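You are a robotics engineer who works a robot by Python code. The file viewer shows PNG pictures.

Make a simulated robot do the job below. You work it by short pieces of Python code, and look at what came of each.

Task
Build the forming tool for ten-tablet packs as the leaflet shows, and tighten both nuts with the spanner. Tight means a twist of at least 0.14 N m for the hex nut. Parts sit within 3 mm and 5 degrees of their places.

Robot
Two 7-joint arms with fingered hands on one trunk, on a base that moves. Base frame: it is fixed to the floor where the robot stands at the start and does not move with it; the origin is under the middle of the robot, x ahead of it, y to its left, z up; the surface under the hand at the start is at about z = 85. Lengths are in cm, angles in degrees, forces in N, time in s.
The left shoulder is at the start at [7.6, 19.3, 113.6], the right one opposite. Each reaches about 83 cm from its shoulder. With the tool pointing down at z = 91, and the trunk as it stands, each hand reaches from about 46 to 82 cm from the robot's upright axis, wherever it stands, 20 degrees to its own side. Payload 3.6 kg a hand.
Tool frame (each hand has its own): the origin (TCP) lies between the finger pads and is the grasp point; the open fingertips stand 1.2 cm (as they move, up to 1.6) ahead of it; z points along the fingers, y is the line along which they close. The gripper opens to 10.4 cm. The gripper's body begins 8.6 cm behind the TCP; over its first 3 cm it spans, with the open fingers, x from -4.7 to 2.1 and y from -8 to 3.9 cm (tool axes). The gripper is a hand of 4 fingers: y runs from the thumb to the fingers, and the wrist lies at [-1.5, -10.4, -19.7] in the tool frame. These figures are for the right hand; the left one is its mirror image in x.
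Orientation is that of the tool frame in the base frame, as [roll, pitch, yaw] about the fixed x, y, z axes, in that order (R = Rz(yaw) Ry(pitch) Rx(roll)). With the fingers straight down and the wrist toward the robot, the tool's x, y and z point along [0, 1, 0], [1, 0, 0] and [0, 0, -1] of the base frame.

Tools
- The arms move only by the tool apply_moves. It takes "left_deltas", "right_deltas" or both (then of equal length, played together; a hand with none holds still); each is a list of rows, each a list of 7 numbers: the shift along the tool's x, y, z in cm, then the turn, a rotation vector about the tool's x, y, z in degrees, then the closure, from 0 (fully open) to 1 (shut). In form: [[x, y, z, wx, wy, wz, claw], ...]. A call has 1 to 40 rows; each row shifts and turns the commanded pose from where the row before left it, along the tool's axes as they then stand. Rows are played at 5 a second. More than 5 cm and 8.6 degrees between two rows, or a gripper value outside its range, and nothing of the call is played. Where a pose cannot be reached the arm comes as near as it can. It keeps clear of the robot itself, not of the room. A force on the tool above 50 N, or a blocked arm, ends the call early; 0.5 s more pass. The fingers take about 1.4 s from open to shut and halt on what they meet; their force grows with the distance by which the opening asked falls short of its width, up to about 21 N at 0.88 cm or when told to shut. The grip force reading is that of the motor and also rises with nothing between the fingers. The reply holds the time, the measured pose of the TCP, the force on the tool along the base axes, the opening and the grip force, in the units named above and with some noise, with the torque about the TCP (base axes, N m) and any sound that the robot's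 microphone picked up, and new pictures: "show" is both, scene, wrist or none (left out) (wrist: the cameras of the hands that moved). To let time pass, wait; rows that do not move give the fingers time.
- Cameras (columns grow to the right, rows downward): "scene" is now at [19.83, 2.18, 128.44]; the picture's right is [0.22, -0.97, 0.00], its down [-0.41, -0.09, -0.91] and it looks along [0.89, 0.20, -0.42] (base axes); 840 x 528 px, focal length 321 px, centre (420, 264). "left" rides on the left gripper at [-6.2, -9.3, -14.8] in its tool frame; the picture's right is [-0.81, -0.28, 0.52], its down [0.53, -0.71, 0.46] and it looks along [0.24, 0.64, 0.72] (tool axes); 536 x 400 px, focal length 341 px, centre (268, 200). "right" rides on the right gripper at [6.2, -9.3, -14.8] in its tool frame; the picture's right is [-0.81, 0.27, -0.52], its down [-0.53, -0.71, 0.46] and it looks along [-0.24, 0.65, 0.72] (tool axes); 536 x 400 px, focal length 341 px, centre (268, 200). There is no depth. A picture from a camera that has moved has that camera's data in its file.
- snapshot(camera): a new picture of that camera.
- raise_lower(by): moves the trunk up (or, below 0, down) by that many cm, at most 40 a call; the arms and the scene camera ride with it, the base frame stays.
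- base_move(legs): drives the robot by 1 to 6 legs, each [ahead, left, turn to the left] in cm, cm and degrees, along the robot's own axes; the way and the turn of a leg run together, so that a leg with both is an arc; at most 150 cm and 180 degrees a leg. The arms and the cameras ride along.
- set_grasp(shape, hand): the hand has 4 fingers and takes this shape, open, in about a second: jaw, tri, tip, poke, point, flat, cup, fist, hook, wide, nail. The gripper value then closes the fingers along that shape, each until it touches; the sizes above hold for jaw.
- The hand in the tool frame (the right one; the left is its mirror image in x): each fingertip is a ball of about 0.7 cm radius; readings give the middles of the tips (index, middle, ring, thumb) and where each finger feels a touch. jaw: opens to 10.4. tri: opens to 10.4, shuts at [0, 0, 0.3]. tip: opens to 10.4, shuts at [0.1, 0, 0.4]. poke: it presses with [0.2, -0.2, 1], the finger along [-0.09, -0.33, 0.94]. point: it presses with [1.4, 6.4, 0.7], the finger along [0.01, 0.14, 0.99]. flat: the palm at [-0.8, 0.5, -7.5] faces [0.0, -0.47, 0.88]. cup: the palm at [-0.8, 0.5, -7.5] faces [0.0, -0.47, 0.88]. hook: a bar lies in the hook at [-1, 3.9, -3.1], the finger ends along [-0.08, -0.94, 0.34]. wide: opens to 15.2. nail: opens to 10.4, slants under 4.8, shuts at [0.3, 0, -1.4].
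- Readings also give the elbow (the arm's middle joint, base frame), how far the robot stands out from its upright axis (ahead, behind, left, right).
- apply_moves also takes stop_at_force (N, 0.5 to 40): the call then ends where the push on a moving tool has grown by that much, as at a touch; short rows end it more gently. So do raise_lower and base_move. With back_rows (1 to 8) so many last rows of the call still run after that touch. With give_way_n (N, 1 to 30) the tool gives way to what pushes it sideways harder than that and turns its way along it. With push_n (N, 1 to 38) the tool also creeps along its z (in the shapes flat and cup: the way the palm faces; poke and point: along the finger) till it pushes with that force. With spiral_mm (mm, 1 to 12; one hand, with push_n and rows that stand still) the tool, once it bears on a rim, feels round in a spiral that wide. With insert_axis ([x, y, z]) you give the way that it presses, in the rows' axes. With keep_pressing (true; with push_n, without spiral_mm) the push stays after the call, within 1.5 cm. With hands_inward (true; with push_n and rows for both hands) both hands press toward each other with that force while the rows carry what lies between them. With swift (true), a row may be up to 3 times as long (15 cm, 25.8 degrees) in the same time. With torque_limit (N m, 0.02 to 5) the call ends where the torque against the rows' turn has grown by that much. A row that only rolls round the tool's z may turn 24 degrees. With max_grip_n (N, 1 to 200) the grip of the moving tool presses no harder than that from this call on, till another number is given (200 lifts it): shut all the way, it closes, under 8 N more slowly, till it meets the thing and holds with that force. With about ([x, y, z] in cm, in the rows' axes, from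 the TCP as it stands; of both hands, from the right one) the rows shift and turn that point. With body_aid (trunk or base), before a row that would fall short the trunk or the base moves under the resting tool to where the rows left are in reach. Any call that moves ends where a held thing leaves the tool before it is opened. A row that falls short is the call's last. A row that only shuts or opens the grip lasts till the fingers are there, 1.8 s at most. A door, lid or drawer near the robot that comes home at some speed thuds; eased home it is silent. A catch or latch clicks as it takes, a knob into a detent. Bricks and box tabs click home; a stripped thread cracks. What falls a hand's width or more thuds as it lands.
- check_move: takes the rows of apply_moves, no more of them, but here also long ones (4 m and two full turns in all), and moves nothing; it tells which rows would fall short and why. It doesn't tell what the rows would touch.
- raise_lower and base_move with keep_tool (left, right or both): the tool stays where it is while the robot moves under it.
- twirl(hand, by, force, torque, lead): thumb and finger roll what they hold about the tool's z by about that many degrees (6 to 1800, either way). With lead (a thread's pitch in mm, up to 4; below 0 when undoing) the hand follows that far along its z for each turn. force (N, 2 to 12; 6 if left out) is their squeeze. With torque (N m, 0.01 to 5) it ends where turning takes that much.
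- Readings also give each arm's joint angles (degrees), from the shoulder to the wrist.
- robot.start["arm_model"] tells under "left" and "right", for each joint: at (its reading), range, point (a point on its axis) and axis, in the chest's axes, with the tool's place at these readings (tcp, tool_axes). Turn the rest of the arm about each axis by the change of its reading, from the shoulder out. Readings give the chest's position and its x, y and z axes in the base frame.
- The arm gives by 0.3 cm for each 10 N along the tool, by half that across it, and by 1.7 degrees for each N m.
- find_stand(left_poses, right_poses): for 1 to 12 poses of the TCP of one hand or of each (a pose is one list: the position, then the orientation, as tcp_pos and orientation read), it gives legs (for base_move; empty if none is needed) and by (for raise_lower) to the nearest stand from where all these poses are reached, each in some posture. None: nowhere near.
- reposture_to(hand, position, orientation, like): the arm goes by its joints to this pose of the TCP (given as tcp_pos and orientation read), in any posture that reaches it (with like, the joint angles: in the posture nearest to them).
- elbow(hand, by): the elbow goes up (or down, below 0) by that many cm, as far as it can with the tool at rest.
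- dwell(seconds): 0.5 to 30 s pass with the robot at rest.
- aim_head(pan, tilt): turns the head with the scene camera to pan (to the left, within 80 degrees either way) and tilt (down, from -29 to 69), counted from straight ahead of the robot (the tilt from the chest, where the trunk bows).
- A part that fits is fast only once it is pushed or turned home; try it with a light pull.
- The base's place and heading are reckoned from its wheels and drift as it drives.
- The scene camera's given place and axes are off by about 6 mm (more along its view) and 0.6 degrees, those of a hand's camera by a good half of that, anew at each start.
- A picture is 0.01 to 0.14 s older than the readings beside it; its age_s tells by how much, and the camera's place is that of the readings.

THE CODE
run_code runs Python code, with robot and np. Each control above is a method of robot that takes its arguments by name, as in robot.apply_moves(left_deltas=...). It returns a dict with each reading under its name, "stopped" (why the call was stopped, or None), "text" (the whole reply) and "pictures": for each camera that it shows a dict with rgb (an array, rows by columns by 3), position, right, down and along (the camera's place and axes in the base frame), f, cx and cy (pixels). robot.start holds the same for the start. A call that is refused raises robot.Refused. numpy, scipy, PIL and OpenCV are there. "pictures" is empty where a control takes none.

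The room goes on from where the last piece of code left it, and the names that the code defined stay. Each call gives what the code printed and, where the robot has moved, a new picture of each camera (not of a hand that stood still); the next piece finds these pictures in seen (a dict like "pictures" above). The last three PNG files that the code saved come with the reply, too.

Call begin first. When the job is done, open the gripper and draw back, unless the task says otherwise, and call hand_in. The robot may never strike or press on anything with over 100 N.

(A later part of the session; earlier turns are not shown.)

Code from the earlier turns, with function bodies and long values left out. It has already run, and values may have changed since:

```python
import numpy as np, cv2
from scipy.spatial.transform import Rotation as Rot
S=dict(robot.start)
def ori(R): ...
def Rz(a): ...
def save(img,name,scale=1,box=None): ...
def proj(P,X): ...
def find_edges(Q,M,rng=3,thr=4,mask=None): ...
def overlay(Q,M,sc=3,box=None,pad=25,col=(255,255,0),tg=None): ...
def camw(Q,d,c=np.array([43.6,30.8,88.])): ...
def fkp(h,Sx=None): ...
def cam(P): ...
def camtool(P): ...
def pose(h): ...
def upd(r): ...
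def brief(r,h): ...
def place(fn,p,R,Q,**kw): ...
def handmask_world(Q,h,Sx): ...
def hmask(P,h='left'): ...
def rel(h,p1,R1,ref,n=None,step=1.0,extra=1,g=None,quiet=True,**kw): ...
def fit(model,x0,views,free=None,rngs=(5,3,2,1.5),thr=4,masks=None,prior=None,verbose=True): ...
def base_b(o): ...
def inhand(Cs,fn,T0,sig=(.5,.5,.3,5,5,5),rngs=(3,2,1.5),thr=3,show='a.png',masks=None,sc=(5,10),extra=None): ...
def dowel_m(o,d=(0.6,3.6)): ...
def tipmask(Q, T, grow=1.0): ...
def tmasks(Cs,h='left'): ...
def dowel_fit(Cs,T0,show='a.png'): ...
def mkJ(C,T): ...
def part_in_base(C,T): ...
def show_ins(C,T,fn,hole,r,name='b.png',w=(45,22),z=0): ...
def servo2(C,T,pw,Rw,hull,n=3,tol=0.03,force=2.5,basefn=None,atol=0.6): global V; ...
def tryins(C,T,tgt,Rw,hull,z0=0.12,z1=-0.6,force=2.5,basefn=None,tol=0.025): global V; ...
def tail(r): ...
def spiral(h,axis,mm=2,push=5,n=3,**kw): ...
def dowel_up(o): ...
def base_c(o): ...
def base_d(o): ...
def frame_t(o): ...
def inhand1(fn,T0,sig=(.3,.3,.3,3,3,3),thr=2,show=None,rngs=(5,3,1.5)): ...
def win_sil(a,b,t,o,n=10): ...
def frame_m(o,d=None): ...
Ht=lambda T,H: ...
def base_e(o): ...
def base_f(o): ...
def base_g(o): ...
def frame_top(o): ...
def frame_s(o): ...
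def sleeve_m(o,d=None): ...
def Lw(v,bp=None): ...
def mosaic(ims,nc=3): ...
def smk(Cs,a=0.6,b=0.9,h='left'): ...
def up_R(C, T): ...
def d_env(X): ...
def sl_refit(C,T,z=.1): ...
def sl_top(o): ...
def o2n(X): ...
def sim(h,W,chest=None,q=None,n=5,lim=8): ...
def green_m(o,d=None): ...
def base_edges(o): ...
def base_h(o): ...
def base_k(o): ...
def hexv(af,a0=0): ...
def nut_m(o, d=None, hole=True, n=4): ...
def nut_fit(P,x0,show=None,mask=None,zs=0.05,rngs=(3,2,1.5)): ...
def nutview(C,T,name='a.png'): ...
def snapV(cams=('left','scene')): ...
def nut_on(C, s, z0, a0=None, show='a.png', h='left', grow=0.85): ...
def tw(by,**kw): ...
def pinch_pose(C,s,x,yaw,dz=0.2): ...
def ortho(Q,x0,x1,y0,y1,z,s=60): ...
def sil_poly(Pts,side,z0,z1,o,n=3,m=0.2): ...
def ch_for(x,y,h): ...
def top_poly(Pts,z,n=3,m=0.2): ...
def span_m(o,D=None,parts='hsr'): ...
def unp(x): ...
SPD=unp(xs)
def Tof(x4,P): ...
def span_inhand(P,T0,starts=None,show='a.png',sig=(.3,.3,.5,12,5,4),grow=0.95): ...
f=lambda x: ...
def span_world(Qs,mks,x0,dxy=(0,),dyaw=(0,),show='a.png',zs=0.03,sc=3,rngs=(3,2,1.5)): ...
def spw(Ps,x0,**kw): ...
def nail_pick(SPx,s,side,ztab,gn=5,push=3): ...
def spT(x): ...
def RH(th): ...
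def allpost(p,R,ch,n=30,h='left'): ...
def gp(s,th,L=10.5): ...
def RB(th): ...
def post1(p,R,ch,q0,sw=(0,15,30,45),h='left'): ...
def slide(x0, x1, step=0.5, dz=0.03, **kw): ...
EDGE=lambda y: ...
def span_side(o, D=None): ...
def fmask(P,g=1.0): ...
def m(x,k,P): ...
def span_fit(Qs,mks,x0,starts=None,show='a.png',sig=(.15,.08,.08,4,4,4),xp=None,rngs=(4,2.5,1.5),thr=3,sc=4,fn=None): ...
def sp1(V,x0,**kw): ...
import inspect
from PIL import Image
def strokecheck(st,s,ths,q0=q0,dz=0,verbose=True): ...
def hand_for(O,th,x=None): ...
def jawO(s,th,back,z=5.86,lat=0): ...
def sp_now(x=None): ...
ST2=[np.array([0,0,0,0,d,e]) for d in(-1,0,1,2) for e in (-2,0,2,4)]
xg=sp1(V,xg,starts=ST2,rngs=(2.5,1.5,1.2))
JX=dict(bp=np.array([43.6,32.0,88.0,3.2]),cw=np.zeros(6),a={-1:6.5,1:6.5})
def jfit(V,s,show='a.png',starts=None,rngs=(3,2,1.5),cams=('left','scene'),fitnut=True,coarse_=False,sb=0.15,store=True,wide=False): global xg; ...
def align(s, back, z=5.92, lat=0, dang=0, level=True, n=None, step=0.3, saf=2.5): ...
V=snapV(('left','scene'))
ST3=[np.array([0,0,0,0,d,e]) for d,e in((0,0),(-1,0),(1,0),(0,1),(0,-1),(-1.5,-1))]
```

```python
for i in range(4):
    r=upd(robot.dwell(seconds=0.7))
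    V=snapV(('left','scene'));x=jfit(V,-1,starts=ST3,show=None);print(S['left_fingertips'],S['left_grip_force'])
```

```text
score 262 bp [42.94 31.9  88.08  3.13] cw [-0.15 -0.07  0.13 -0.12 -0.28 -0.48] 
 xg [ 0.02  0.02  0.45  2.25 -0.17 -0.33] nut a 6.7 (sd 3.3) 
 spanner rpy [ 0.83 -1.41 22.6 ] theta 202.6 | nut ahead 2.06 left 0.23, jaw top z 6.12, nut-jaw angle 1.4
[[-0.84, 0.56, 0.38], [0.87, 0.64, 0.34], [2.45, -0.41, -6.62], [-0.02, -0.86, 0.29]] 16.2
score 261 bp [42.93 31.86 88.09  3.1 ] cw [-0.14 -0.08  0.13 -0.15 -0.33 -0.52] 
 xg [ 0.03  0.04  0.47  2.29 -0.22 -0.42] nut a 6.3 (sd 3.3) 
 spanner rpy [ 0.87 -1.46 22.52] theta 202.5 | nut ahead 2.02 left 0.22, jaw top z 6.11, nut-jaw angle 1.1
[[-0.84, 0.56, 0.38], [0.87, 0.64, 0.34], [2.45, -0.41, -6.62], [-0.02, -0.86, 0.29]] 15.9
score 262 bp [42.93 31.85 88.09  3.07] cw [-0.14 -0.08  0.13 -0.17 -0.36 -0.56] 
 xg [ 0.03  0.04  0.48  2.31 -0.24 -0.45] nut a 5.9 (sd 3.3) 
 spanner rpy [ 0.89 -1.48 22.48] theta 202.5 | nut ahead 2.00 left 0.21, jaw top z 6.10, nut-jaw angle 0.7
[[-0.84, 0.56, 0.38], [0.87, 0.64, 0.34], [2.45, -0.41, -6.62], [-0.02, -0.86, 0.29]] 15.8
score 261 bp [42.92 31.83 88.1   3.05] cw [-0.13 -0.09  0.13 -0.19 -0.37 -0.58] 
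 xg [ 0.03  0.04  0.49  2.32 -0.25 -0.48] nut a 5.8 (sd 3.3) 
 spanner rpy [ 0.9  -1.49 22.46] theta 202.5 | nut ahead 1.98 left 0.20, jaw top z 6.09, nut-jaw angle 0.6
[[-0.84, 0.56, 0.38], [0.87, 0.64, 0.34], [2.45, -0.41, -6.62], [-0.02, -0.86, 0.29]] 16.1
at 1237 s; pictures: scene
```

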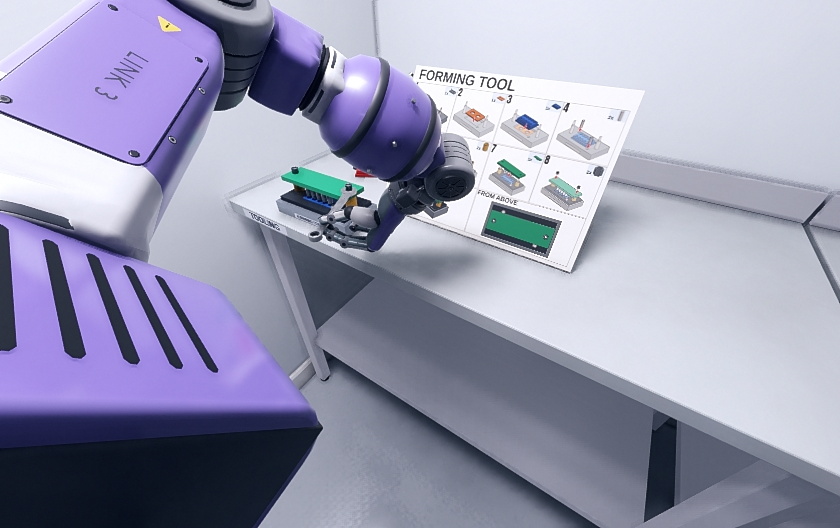

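```python
JX['a'][-1]=6.5
def reset_pr(): JX['cw']=np.array([-0.13,-0.06,0.14,-0.05,-0.1,-0.3]);JX['bp']=np.array([42.98,31.95,88.06,3.2]);xg[:3]=[0.01,0.0,0.42]
reset_pr();x=jfit(V,-1,starts=ST3,show=None)
r=align(-1,1.55,z=5.88,level=False)
V=snapV(('left','scene'));reset_pr();x=jfit(V,-1,starts=ST3)
```

```text
score 257 bp [42.96 31.92 88.07  3.17] cw [-0.14 -0.06  0.12 -0.11 -0.24 -0.43] 
 xg [ 0.02  0.02  0.44  2.17 -0.14 -0.29] nut a 6.2 (sd 3.3) 
 spanner rpy [ 0.75 -1.38 22.64] theta 202.6 | nut ahead 2.09 left 0.24, jaw top z 6.13, nut-jaw angle 1.0
left fk [31.91 18.07 93.41] [-91.41  -0.98  23.8 ] F [0.7, 0.2, -0.9] T [-0.04, 0.06, -0.03] open 0.0 gf 15.6 touch [[-0.76, 0.09, 0.33], [0.87, 0.23, 0.35], None, [0.02, -0.23, 0.3]] stopped None []
score 252 bp [43.02 31.9  88.01  3.09] cw [-0.11 -0.12  0.1  -0.16 -0.16 -0.49] 
 xg [ 0.02  0.01  0.42  2.25 -0.12 -0.24] nut a 8.6 (sd 3.1) 
 spanner rpy [ 0.85 -1.1  23.56] theta 203.6 | nut ahead 1.62 left 0.06, jaw top z 5.87, nut-jaw angle 2.3
at 1238 s; pictures: scene, left, a.png
```

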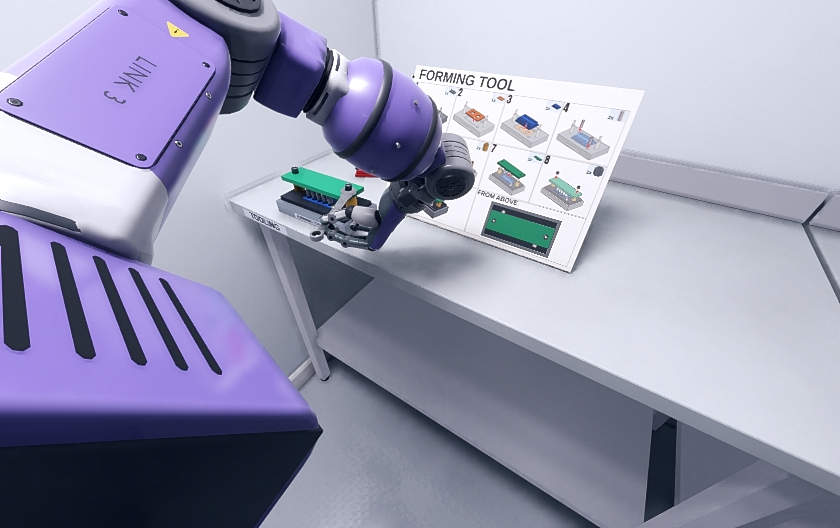

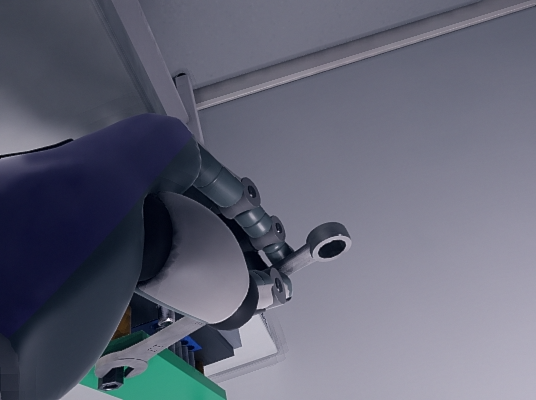

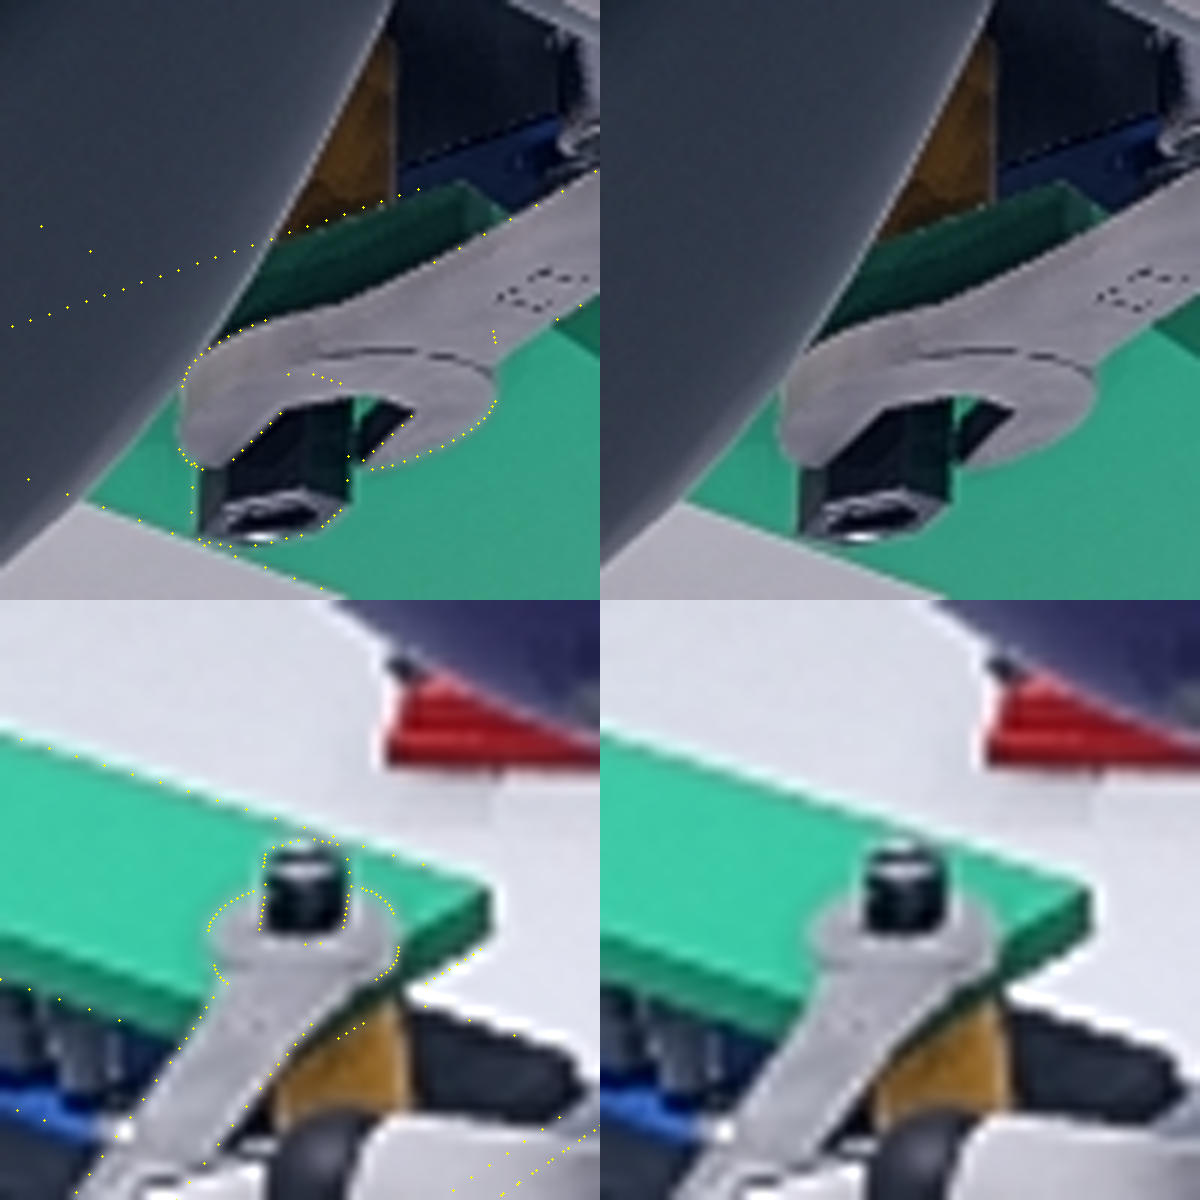

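```python
def jmove(fw,left=0,up=0,step=0.1,saf=2.5,extra=3):
    p,R=pose('left');d=Rz(JX['jd'])@np.array([fw,left,up]);n=int(max(1,np.ceil(np.linalg.norm(d)/step)))
    kw=dict(stop_at_force=saf) if saf else {}
    r=upd(robot.apply_moves(left_deltas=[[*map(float,R.T@d/n),0,0,0,1.0]]*n+[[0,0,0,0,0,0,1.0]]*extra,**kw));brief(r,'left');print('mean F',r.get('left_mean force'),tail(r));return r
r=jmove(1.1,0.05)
V=snapV(('left','scene'));reset_pr();JX['a'][-1]=7;x=jfit(V,-1,starts=ST3)
```

```text
left fk [32.01 18.2  93.43] [-91.52  -1.1   23.87] F [-0.7, -0.6, 0.1] T [-0.01, 0.08, -0.02] open 0.0 gf 16.5 touch [[-0.81, 0.21, 0.28], [0.91, 0.21, 0.4], None, [0.06, -0.31, 0.32]] stopped stopped in row 4 (left hand): the force on the tool changed by as much as was asked; the commanded pose now lies on the row's line, as far along as the tool got []
mean F None ["stopped in row 4 (left hand): the force on the tool changed by as much as was asked; the commanded pose now lies on the row's line, as far along as the tool got"]
score 247 bp [42.98 31.85 88.06  3.19] cw [-0.11 -0.13  0.12 -0.16 -0.27 -0.43] 
 xg [ 0.01  0.01  0.43  2.2  -0.42 -0.26] nut a 7.7 (sd 3.4) 
 spanner rpy [ 0.69 -1.53 23.63] theta 203.6 | nut ahead 1.41 left -0.03, jaw top z 5.93, nut-jaw angle 1.5
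at 1239 s; pictures: scene, a.png
```

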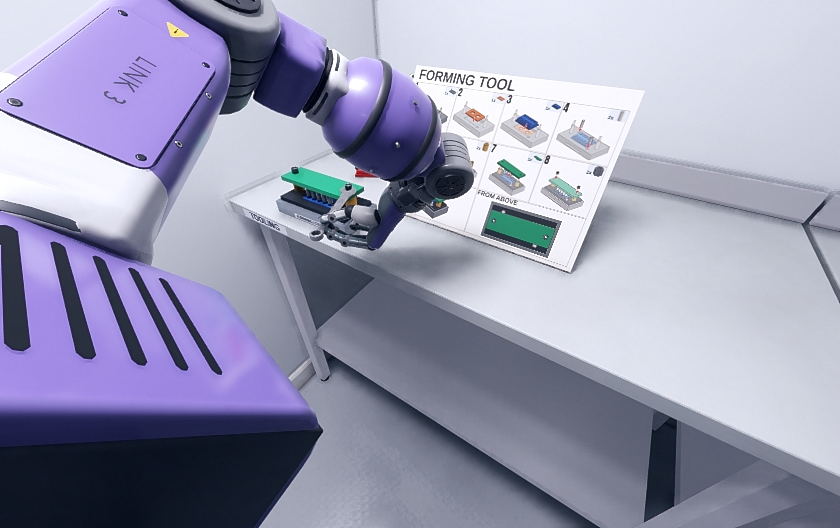

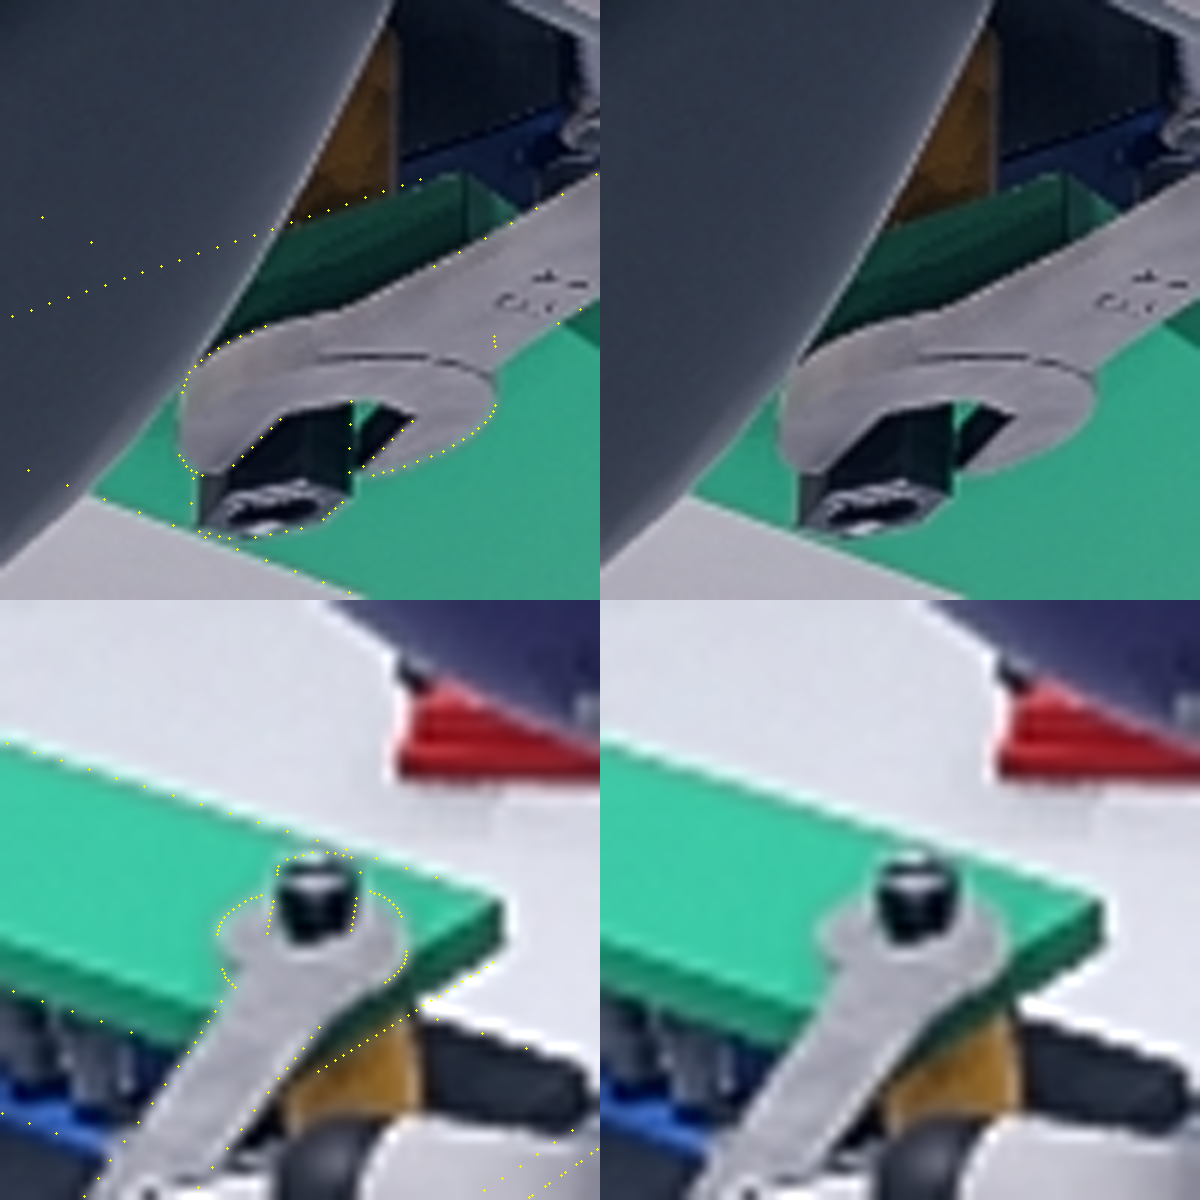

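```python
def ft(n=6,sec=0.5):
    Fs=[];Ts=[]
    for i in range(n):
        r=upd(robot.dwell(seconds=sec));Fs.append(r.get('left_mean force',r['left_force']));Ts.append(r['left_ft_torque'])
    F=np.mean(Fs,0);T=np.mean(Ts,0);return F,T,np.std(Fs,0)/np.sqrt(n),np.std(Ts,0)/np.sqrt(n)
F,T,sF,sT=ft()
print(r['text'][:600]);print(F,T,sF,sT,'in jaw axes',Rz(-JX['jd'])@F)
```

```text
time: 1239.5
left_tcp_pos: [32.03, 18.05, 93.29]
left_orientation: [-91.5, -1.1, 24.0]
left_force: [-0.7, -0.6, 0.1]
left_ft_torque: [-0.01, 0.08, -0.02]
left_opening: 0.0
left_grip_force: 16.5
left_shape: tri
left_fingertips: [[-0.84, 0.56, 0.38], [0.87, 0.64, 0.34], [2.45, -0.41, -6.62], [-0.02, -0.86, 0.29]]
left_touch: [[-0.81, 0.21, 0.28], [0.91, 0.21, 0.4], -, [0.06, -0.31, 0.32]]
left_joint angles: [-25.2, 133.3, 25.9, 91.6, 89.9, -98.6, -25.5]
left_elbow: [19.74, 11.66, 120.48]
right_tcp_pos: [5.53, -71.13, 107.99]
right_orientation: [179.9, -0.1, 60.0]
right_force: [-0.8, -0.4, 0.5]
r
[ 0.03  0.04 -0.85] [-0.01  0.03  0.01] [0.06 0.08 0.09] [0.01 0.01 0.01] in jaw axes [ 0.04  0.01 -0.85]
at 1243 s; pictures: scene
```

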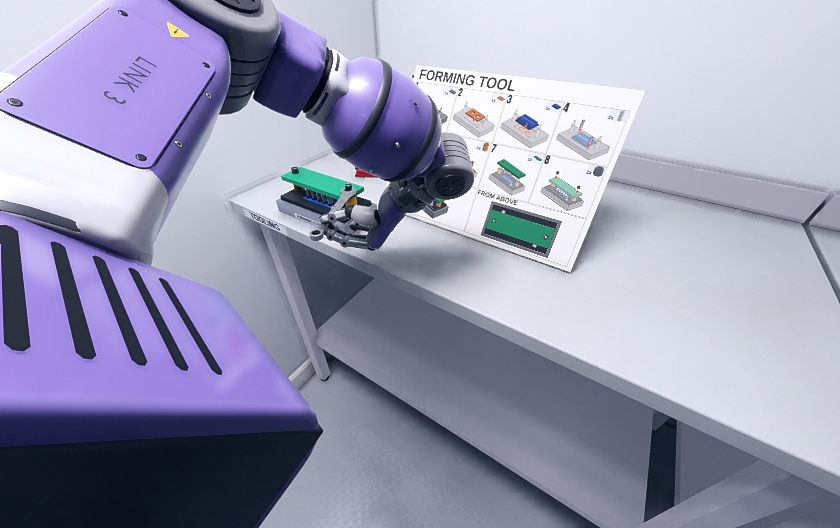

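```python
F0=np.array([0.03,0.04,-0.8])
def jstep(fw,left=0,up=0,still=5):
    p,R=pose('left');d=Rz(JX['jd'])@np.array([fw,left,up])
    r=upd(robot.apply_moves(left_deltas=[[*map(float,R.T@d),0,0,0,1.0]]+[[0,0,0,0,0,0,1.0]]*still))
    Fj=Rz(-JX['jd'])@(np.array(r['left_mean force'])-F0);p1=pose('left')[0]
    print('moved',Rz(-JX['jd'])@(p1-JX['hand'][0]),'F jaw axes',Fj,'T',r['left_ft_torque'],r['stopped'] or '',tail(r) or '');return Fj
for i in range(10):
    Fj=jstep(0.07)
    if np.linalg.norm(Fj[:2])>2.5:break
V=snapV(('left','scene'));reset_pr();JX['a'][-1]=7;x=jfit(V,-1,starts=ST3)
```

```text
moved [-0.    0.01 -0.01] F jaw axes [-0.19 -0.14  0.13] T [-0.02, 0.03, 0.01]  
moved [ 0.1  -0.01  0.01] F jaw axes [-0.16  0.07  0.21] T [-0.04, 0.04, -0.02]  
moved [ 0.21  0.   -0.02] F jaw axes [-0.04 -0.02  0.03] T [0.01, 0.0, 0.01]  
moved [ 0.25  0.01 -0.  ] F jaw axes [-0.03  0.04  0.4 ] T [-0.02, 0.0, 0.01]  
moved [ 0.36 -0.03 -0.  ] F jaw axes [-0.19  0.13  0.24] T [-0.03, 0.04, -0.01]  
moved [ 0.4  -0.02  0.01] F jaw axes [0.32 0.17 0.27] T [0.01, -0.02, -0.02]  
moved [ 0.55 -0.01 -0.  ] F jaw axes [-0.04 -0.07  0.59] T [-0.01, 0.01, -0.01]  
moved [ 0.54 -0.   -0.  ] F jaw axes [-0.19 -0.41  0.6 ] T [0.04, -0.02, -0.05]  
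moved [ 0.64 -0.02  0.03] F jaw axes [-0.51 -0.06  0.4 ] T [0.02, 0.0, -0.04]  
moved [ 0.71 -0.01 -0.02] F jaw axes [-0.21 -0.05  0.68] T [0.0, -0.04, 0.03]  
score 209 bp [43.03 31.69 87.97  3.19] cw [-0.05 -0.2  -0.03 -0.08  0.09 -0.7 ] 
 xg [ 0.05  0.    0.34  2.13 -2.51 -0.32] nut a 6.1 (sd 3.9) 
 spanner rpy [ 0.7  -3.67 23.59] theta 203.6 | nut ahead 0.66 left -0.08, jaw top z 6.44, nut-jaw angle -0.0
at 1256 s; pictures: scene, left, a.png
```

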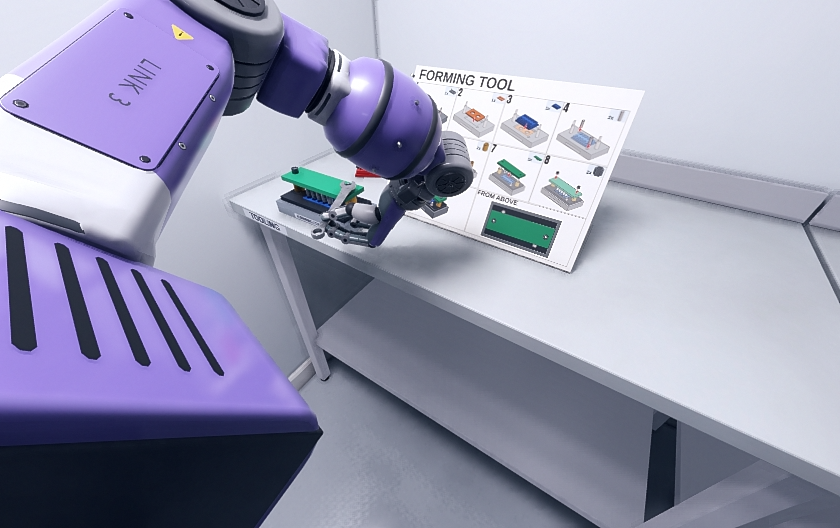

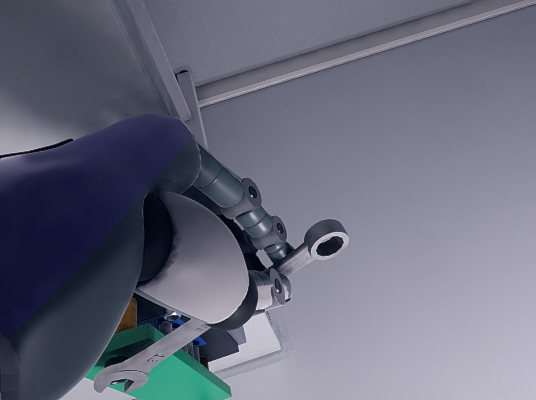

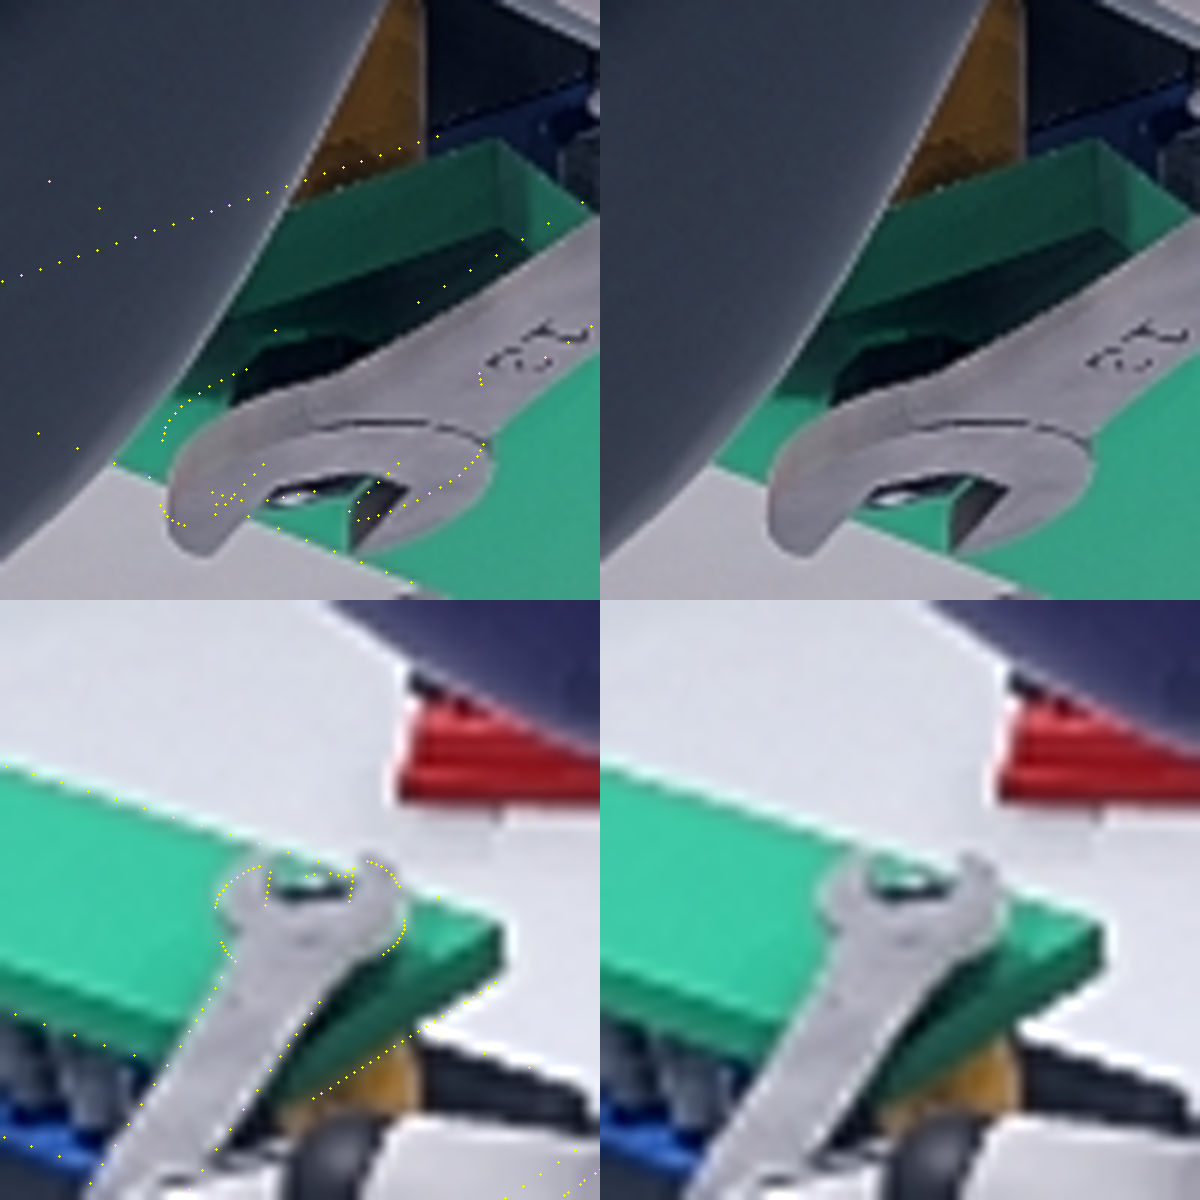

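```python
ST4=[np.array([0,0,0,rr,d,e]) for d in(-1,-1.7,-2.4) for e in (-0.7,0.3) for rr in (0,5)]
reset_pr();JX['a'][-1]=7;x=jfit(V,-1,starts=ST4,rngs=(2.5,1.5,1.2));print(S['left_fingertips'],S['left_touch'])
xx=sp1(V,xg,show='b.png',rngs=(2.5,1.5,1.2))
```

```text
score 251 bp [42.95 31.96 88.03  3.05] cw [-0.2  -0.13  0.13 -0.05 -0.2  -0.42] 
 xg [ 0.06 -0.03  0.43  3.81 -3.7  -0.14] nut a 7.3 (sd 3.7) 
 spanner rpy [ 2.37 -4.86 23.8 ] theta 203.8 | nut ahead 0.72 left 0.06, jaw top z 6.65, nut-jaw angle 0.7
[[-0.98, 0.61, 0.44], [1.03, 0.53, 0.29], [2.45, -0.41, -6.62], [0.03, -0.71, 0.34]] [[-0.87, 0.28, 0.36], [1.02, 0.11, 0.26], None, [0.09, -0.29, 0.32]]
score 70 grip [0.07 0.   0.47] rpy [ 3.94 -3.84 -0.37] sd [0.01 0.03 0.04 0.31 0.11 0.19] jaw in tool [11.53 -1.05  0.59]
at 1256 s; pictures: a.png, b.png
```

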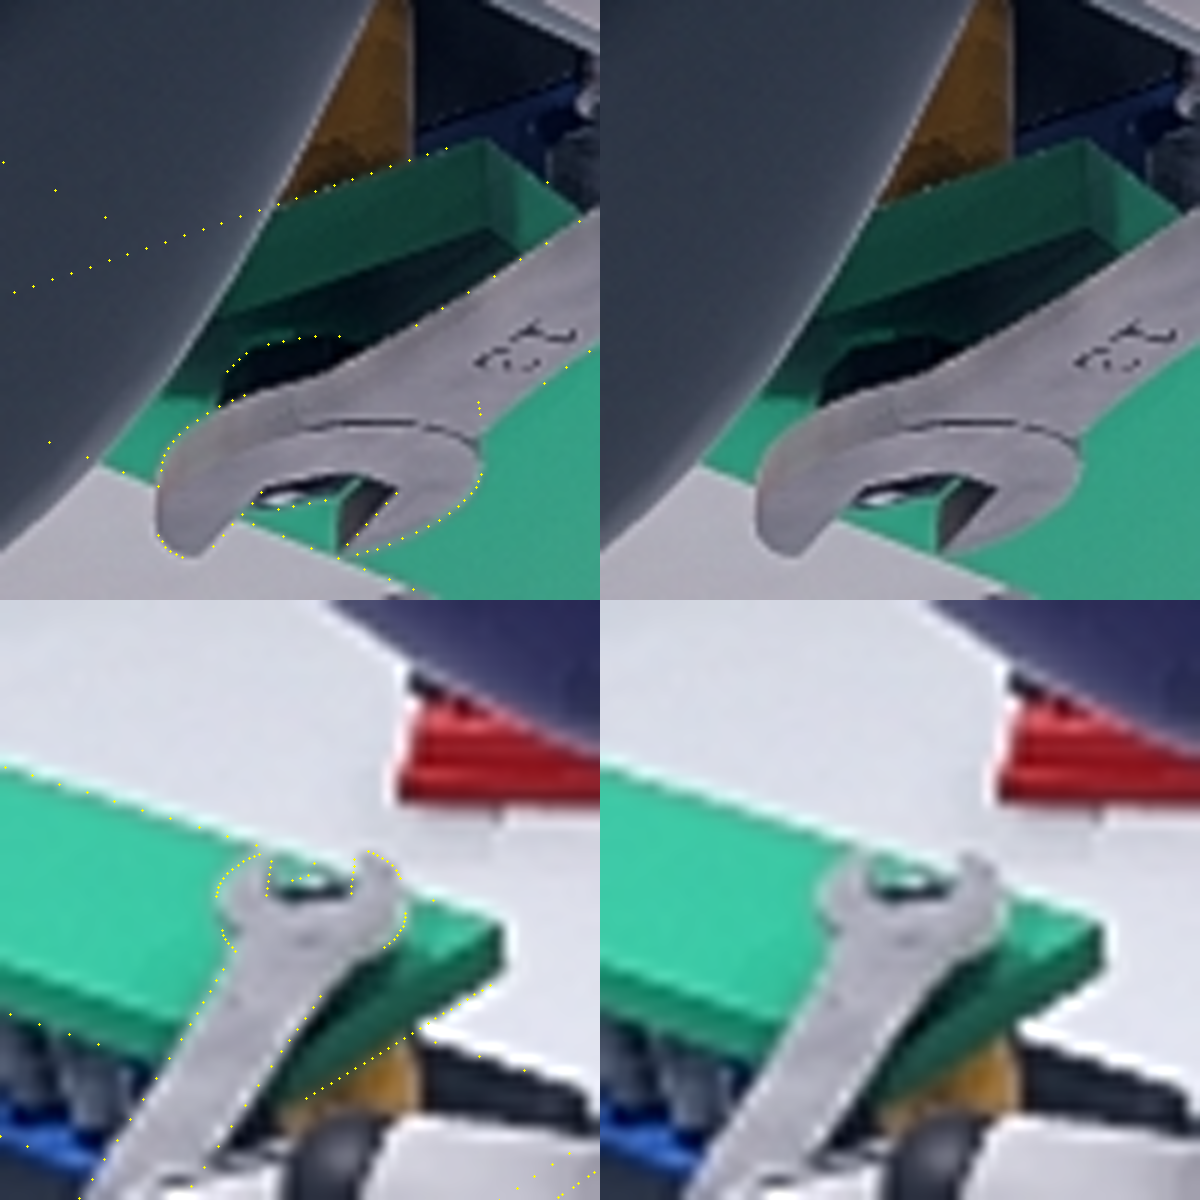

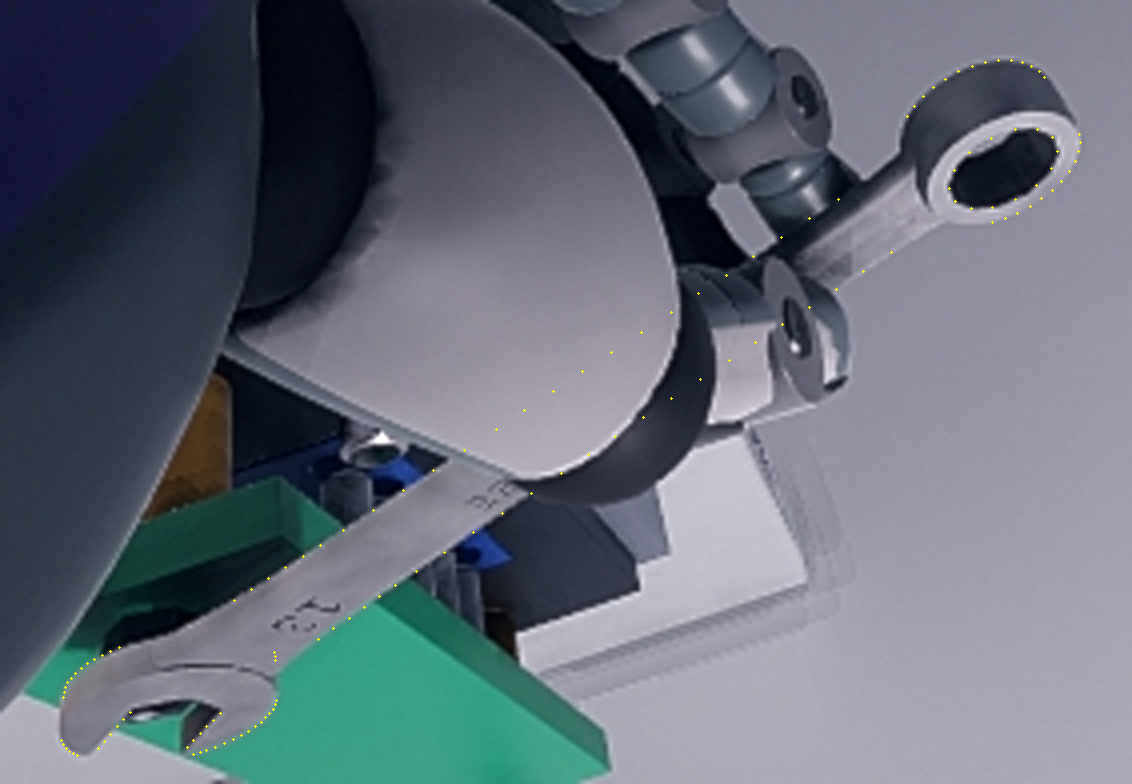

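```python
ST5=[np.array([0,0,0,rr,d,e]) for d in(-0.8,0,0.8,1.6,2.4,3.2,4) for e in (0,) for rr in (0,)]
def crop(V,s=-1,w=45,sc=5):
    P=V['left'];u=np.array([122,362]);return cv2.resize(np.ascontiguousarray(P['rgb'][400-80:400,u[0]-w:u[0]+w]),None,fx=sc,fy=sc,interpolation=cv2.INTER_CUBIC)
ims=[]
for i in range(6):
    Fj=jstep(0.11)
    V=snapV(('left',));ims.append(crop(V,sc=4))
    if np.linalg.norm(Fj[:2])>2.5:break
save(mosaic(ims,3),'b.png')
V=snapV(('left','scene'));reset_pr();JX['a'][-1]=7;x=jfit(V,-1,starts=ST5,rngs=(2.5,1.5,1.2))
```

```text
moved [ 0.1  -0.02  0.03] F jaw axes [-0.23 -0.    0.83] T [0.0, 0.0, -0.03]  
moved [ 0.27 -0.01  0.08] F jaw axes [-0.27  0.04  0.61] T [0.0, -0.03, -0.01]  
moved [0.32 0.05 0.  ] F jaw axes [-0.09 -0.16  0.44] T [0.01, -0.02, -0.01]  
moved [0.42 0.01 0.  ] F jaw axes [-0.18  0.15  0.7 ] T [0.0, 0.01, 0.0]  
moved [0.53 0.01 0.05] F jaw axes [-1.78  0.2   0.25] T [0.01, -0.01, -0.01]  
moved [ 0.68 -0.06  0.08] F jaw axes [ 0.08 -0.25  0.62] T [0.01, 0.01, -0.01]  
score 253 bp [43.01 31.99 88.07  3.19] cw [-0.13 -0.09  0.16 -0.03 -0.26 -0.34] 
 xg [ 0.13 -0.02  0.44  2.88 -4.1  -0.09] nut a 7.0 (sd 3.9) 
 spanner rpy [ 1.42 -5.34 23.88] theta 203.9 | nut ahead 0.07 left 0.08, jaw top z 6.79, nut-jaw angle 0.5
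at 1264 s; pictures: scene, left, b.png, a.png
```

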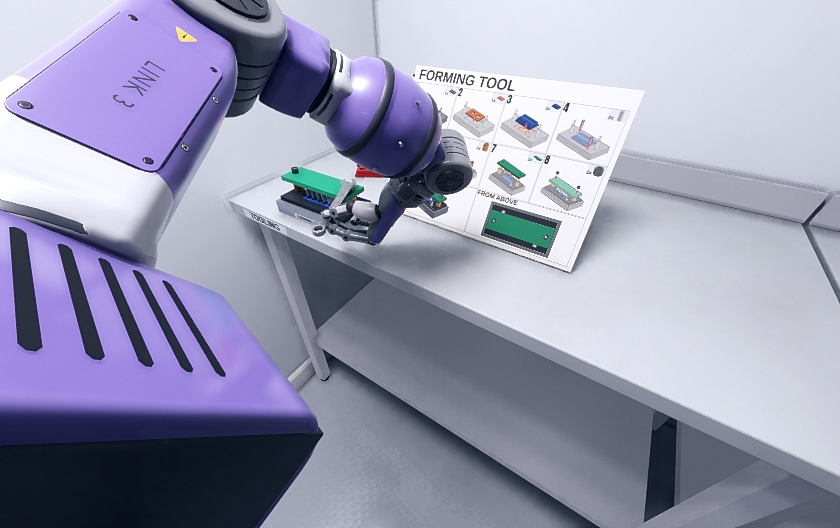

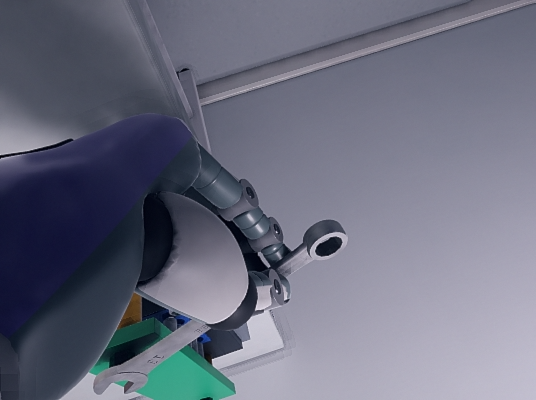

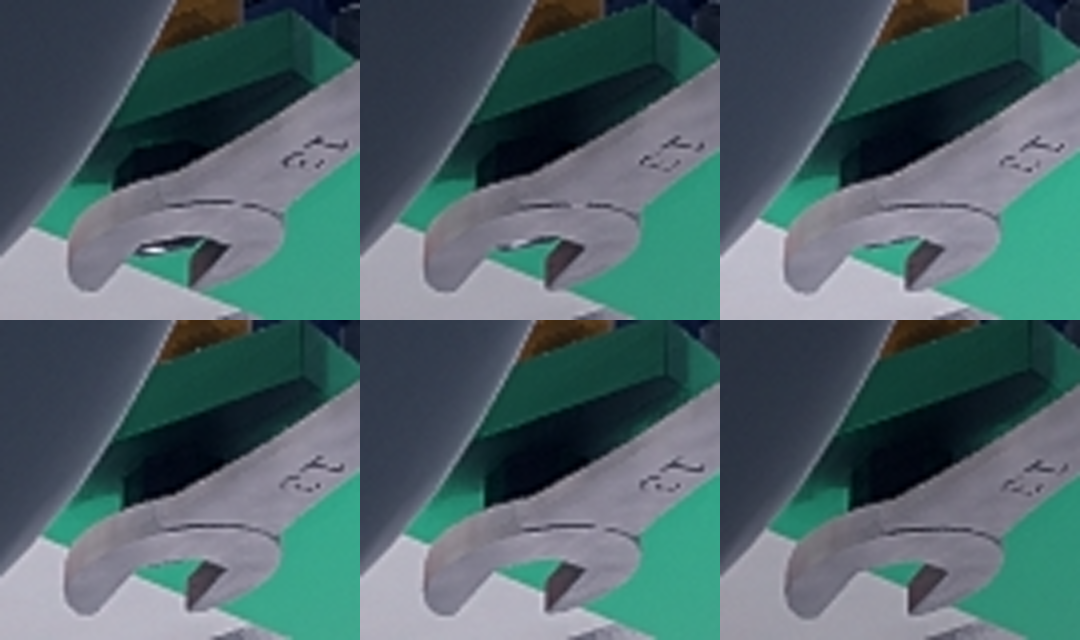

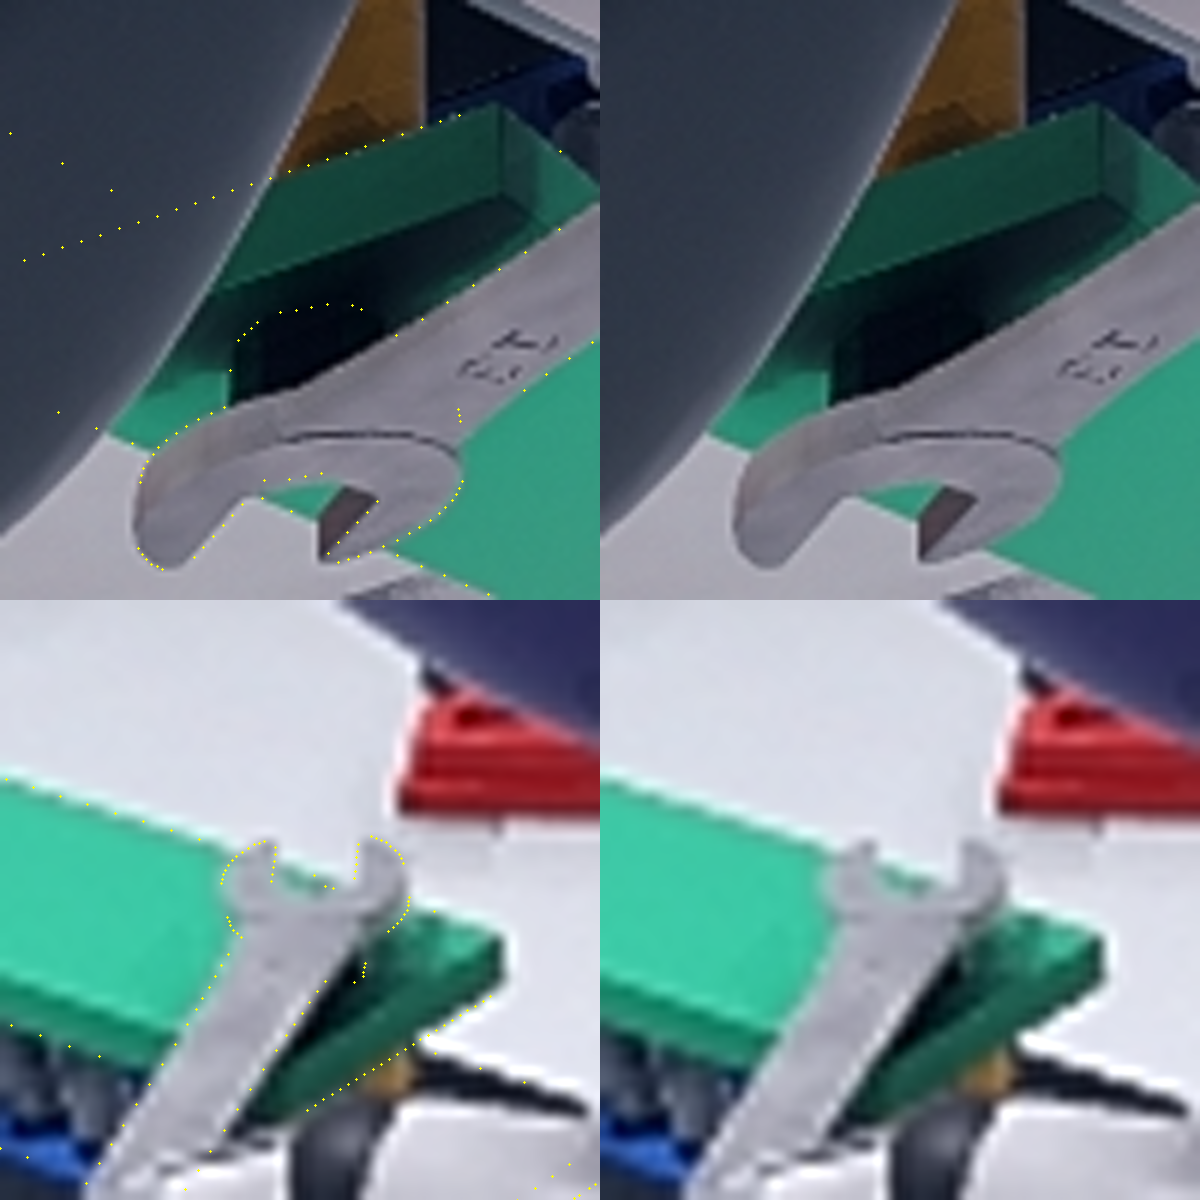

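```python
def turn(s,dth,n=None,still=3,**kw):
    # turn the hand about the nut's vertical axis
    p,R=pose('left');N=Lw([0,s*7.6,0],JX['bp']);N[2]=p[2];n=n or int(max(1,np.ceil(abs(dth)/1.0)))
    ax=R.T@np.array([0,0,dth/n])
    r=upd(robot.apply_moves(left_deltas=[[0,0,0,*map(float,ax),1.0]]*n+[[0,0,0,0,0,0,1.0]]*still,about=[float(v) for v in R.T@(N-p)],**kw))
    p1,R1=pose('left');F=np.array(r.get('left_mean force',r['left_force']))-F0;d=(p1-N)[:2];th=np.degrees(np.arctan2(d[1],d[0]));Fr=Rz(-th)@F
    print('hand yaw %.1f r %.2f'%(ori(R1)[2],np.linalg.norm(d)),'F(rad,tan,z)',Fr,'T',r['left_ft_torque'],'twist %.3f'%(Fr[1]*np.linalg.norm(d)/100),r['stopped'] or '',tail(r) or '');return Fr
ims=[]
for i in range(2):
    Fj=jstep(-0.17);V=snapV(('left',));ims.append(crop(V,sc=4))
for d in(-1.5,-1.5,-1.5):
    Fr=turn(-1,d,still=5);V=snapV(('left',));ims.append(crop(V,sc=4))
    if Fr[2]<0.15:break
save(mosaic(ims,3),'b.png')
V=snapV(('left','scene'));reset_pr();JX['a'][-1]=7;x=jfit(V,-1,starts=ST5,rngs=(2.5,1.5,1.2))
```

```text
moved [-0.1   0.07 -0.03] F jaw axes [ 0.08 -0.16  0.64] T [0.03, -0.06, -0.04]  
moved [-0.3   0.07 -0.04] F jaw axes [-0.14 -0.2   0.69] T [0.02, -0.02, -0.06]  
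hand yaw 22.8 r 11.91 F(rad,tan,z) [0.05 0.06 0.9 ] T [0.06, -0.05, 0.03] twist 0.007  
hand yaw 21.0 r 11.96 F(rad,tan,z) [0.21 0.08 1.06] T [0.02, -0.02, 0.02] twist 0.010  
hand yaw 19.7 r 11.95 F(rad,tan,z) [-0.3  -0.01  0.86] T [0.04, -0.03, -0.03] twist -0.002  
score 244 bp [42.99 32.02 88.04  3.14] cw [-0.17 -0.07  0.14 -0.02 -0.15 -0.36] 
 xg [ 0.   -0.04  0.47  2.21 -3.74 -0.51] nut a 8.1 (sd 3.7) 
 spanner rpy [ 0.7  -4.82 19.27] theta 199.3 | nut ahead 0.48 left -0.00, jaw top z 6.72, nut-jaw angle 6.2
at 1271 s; pictures: scene, left, b.png, a.png
```

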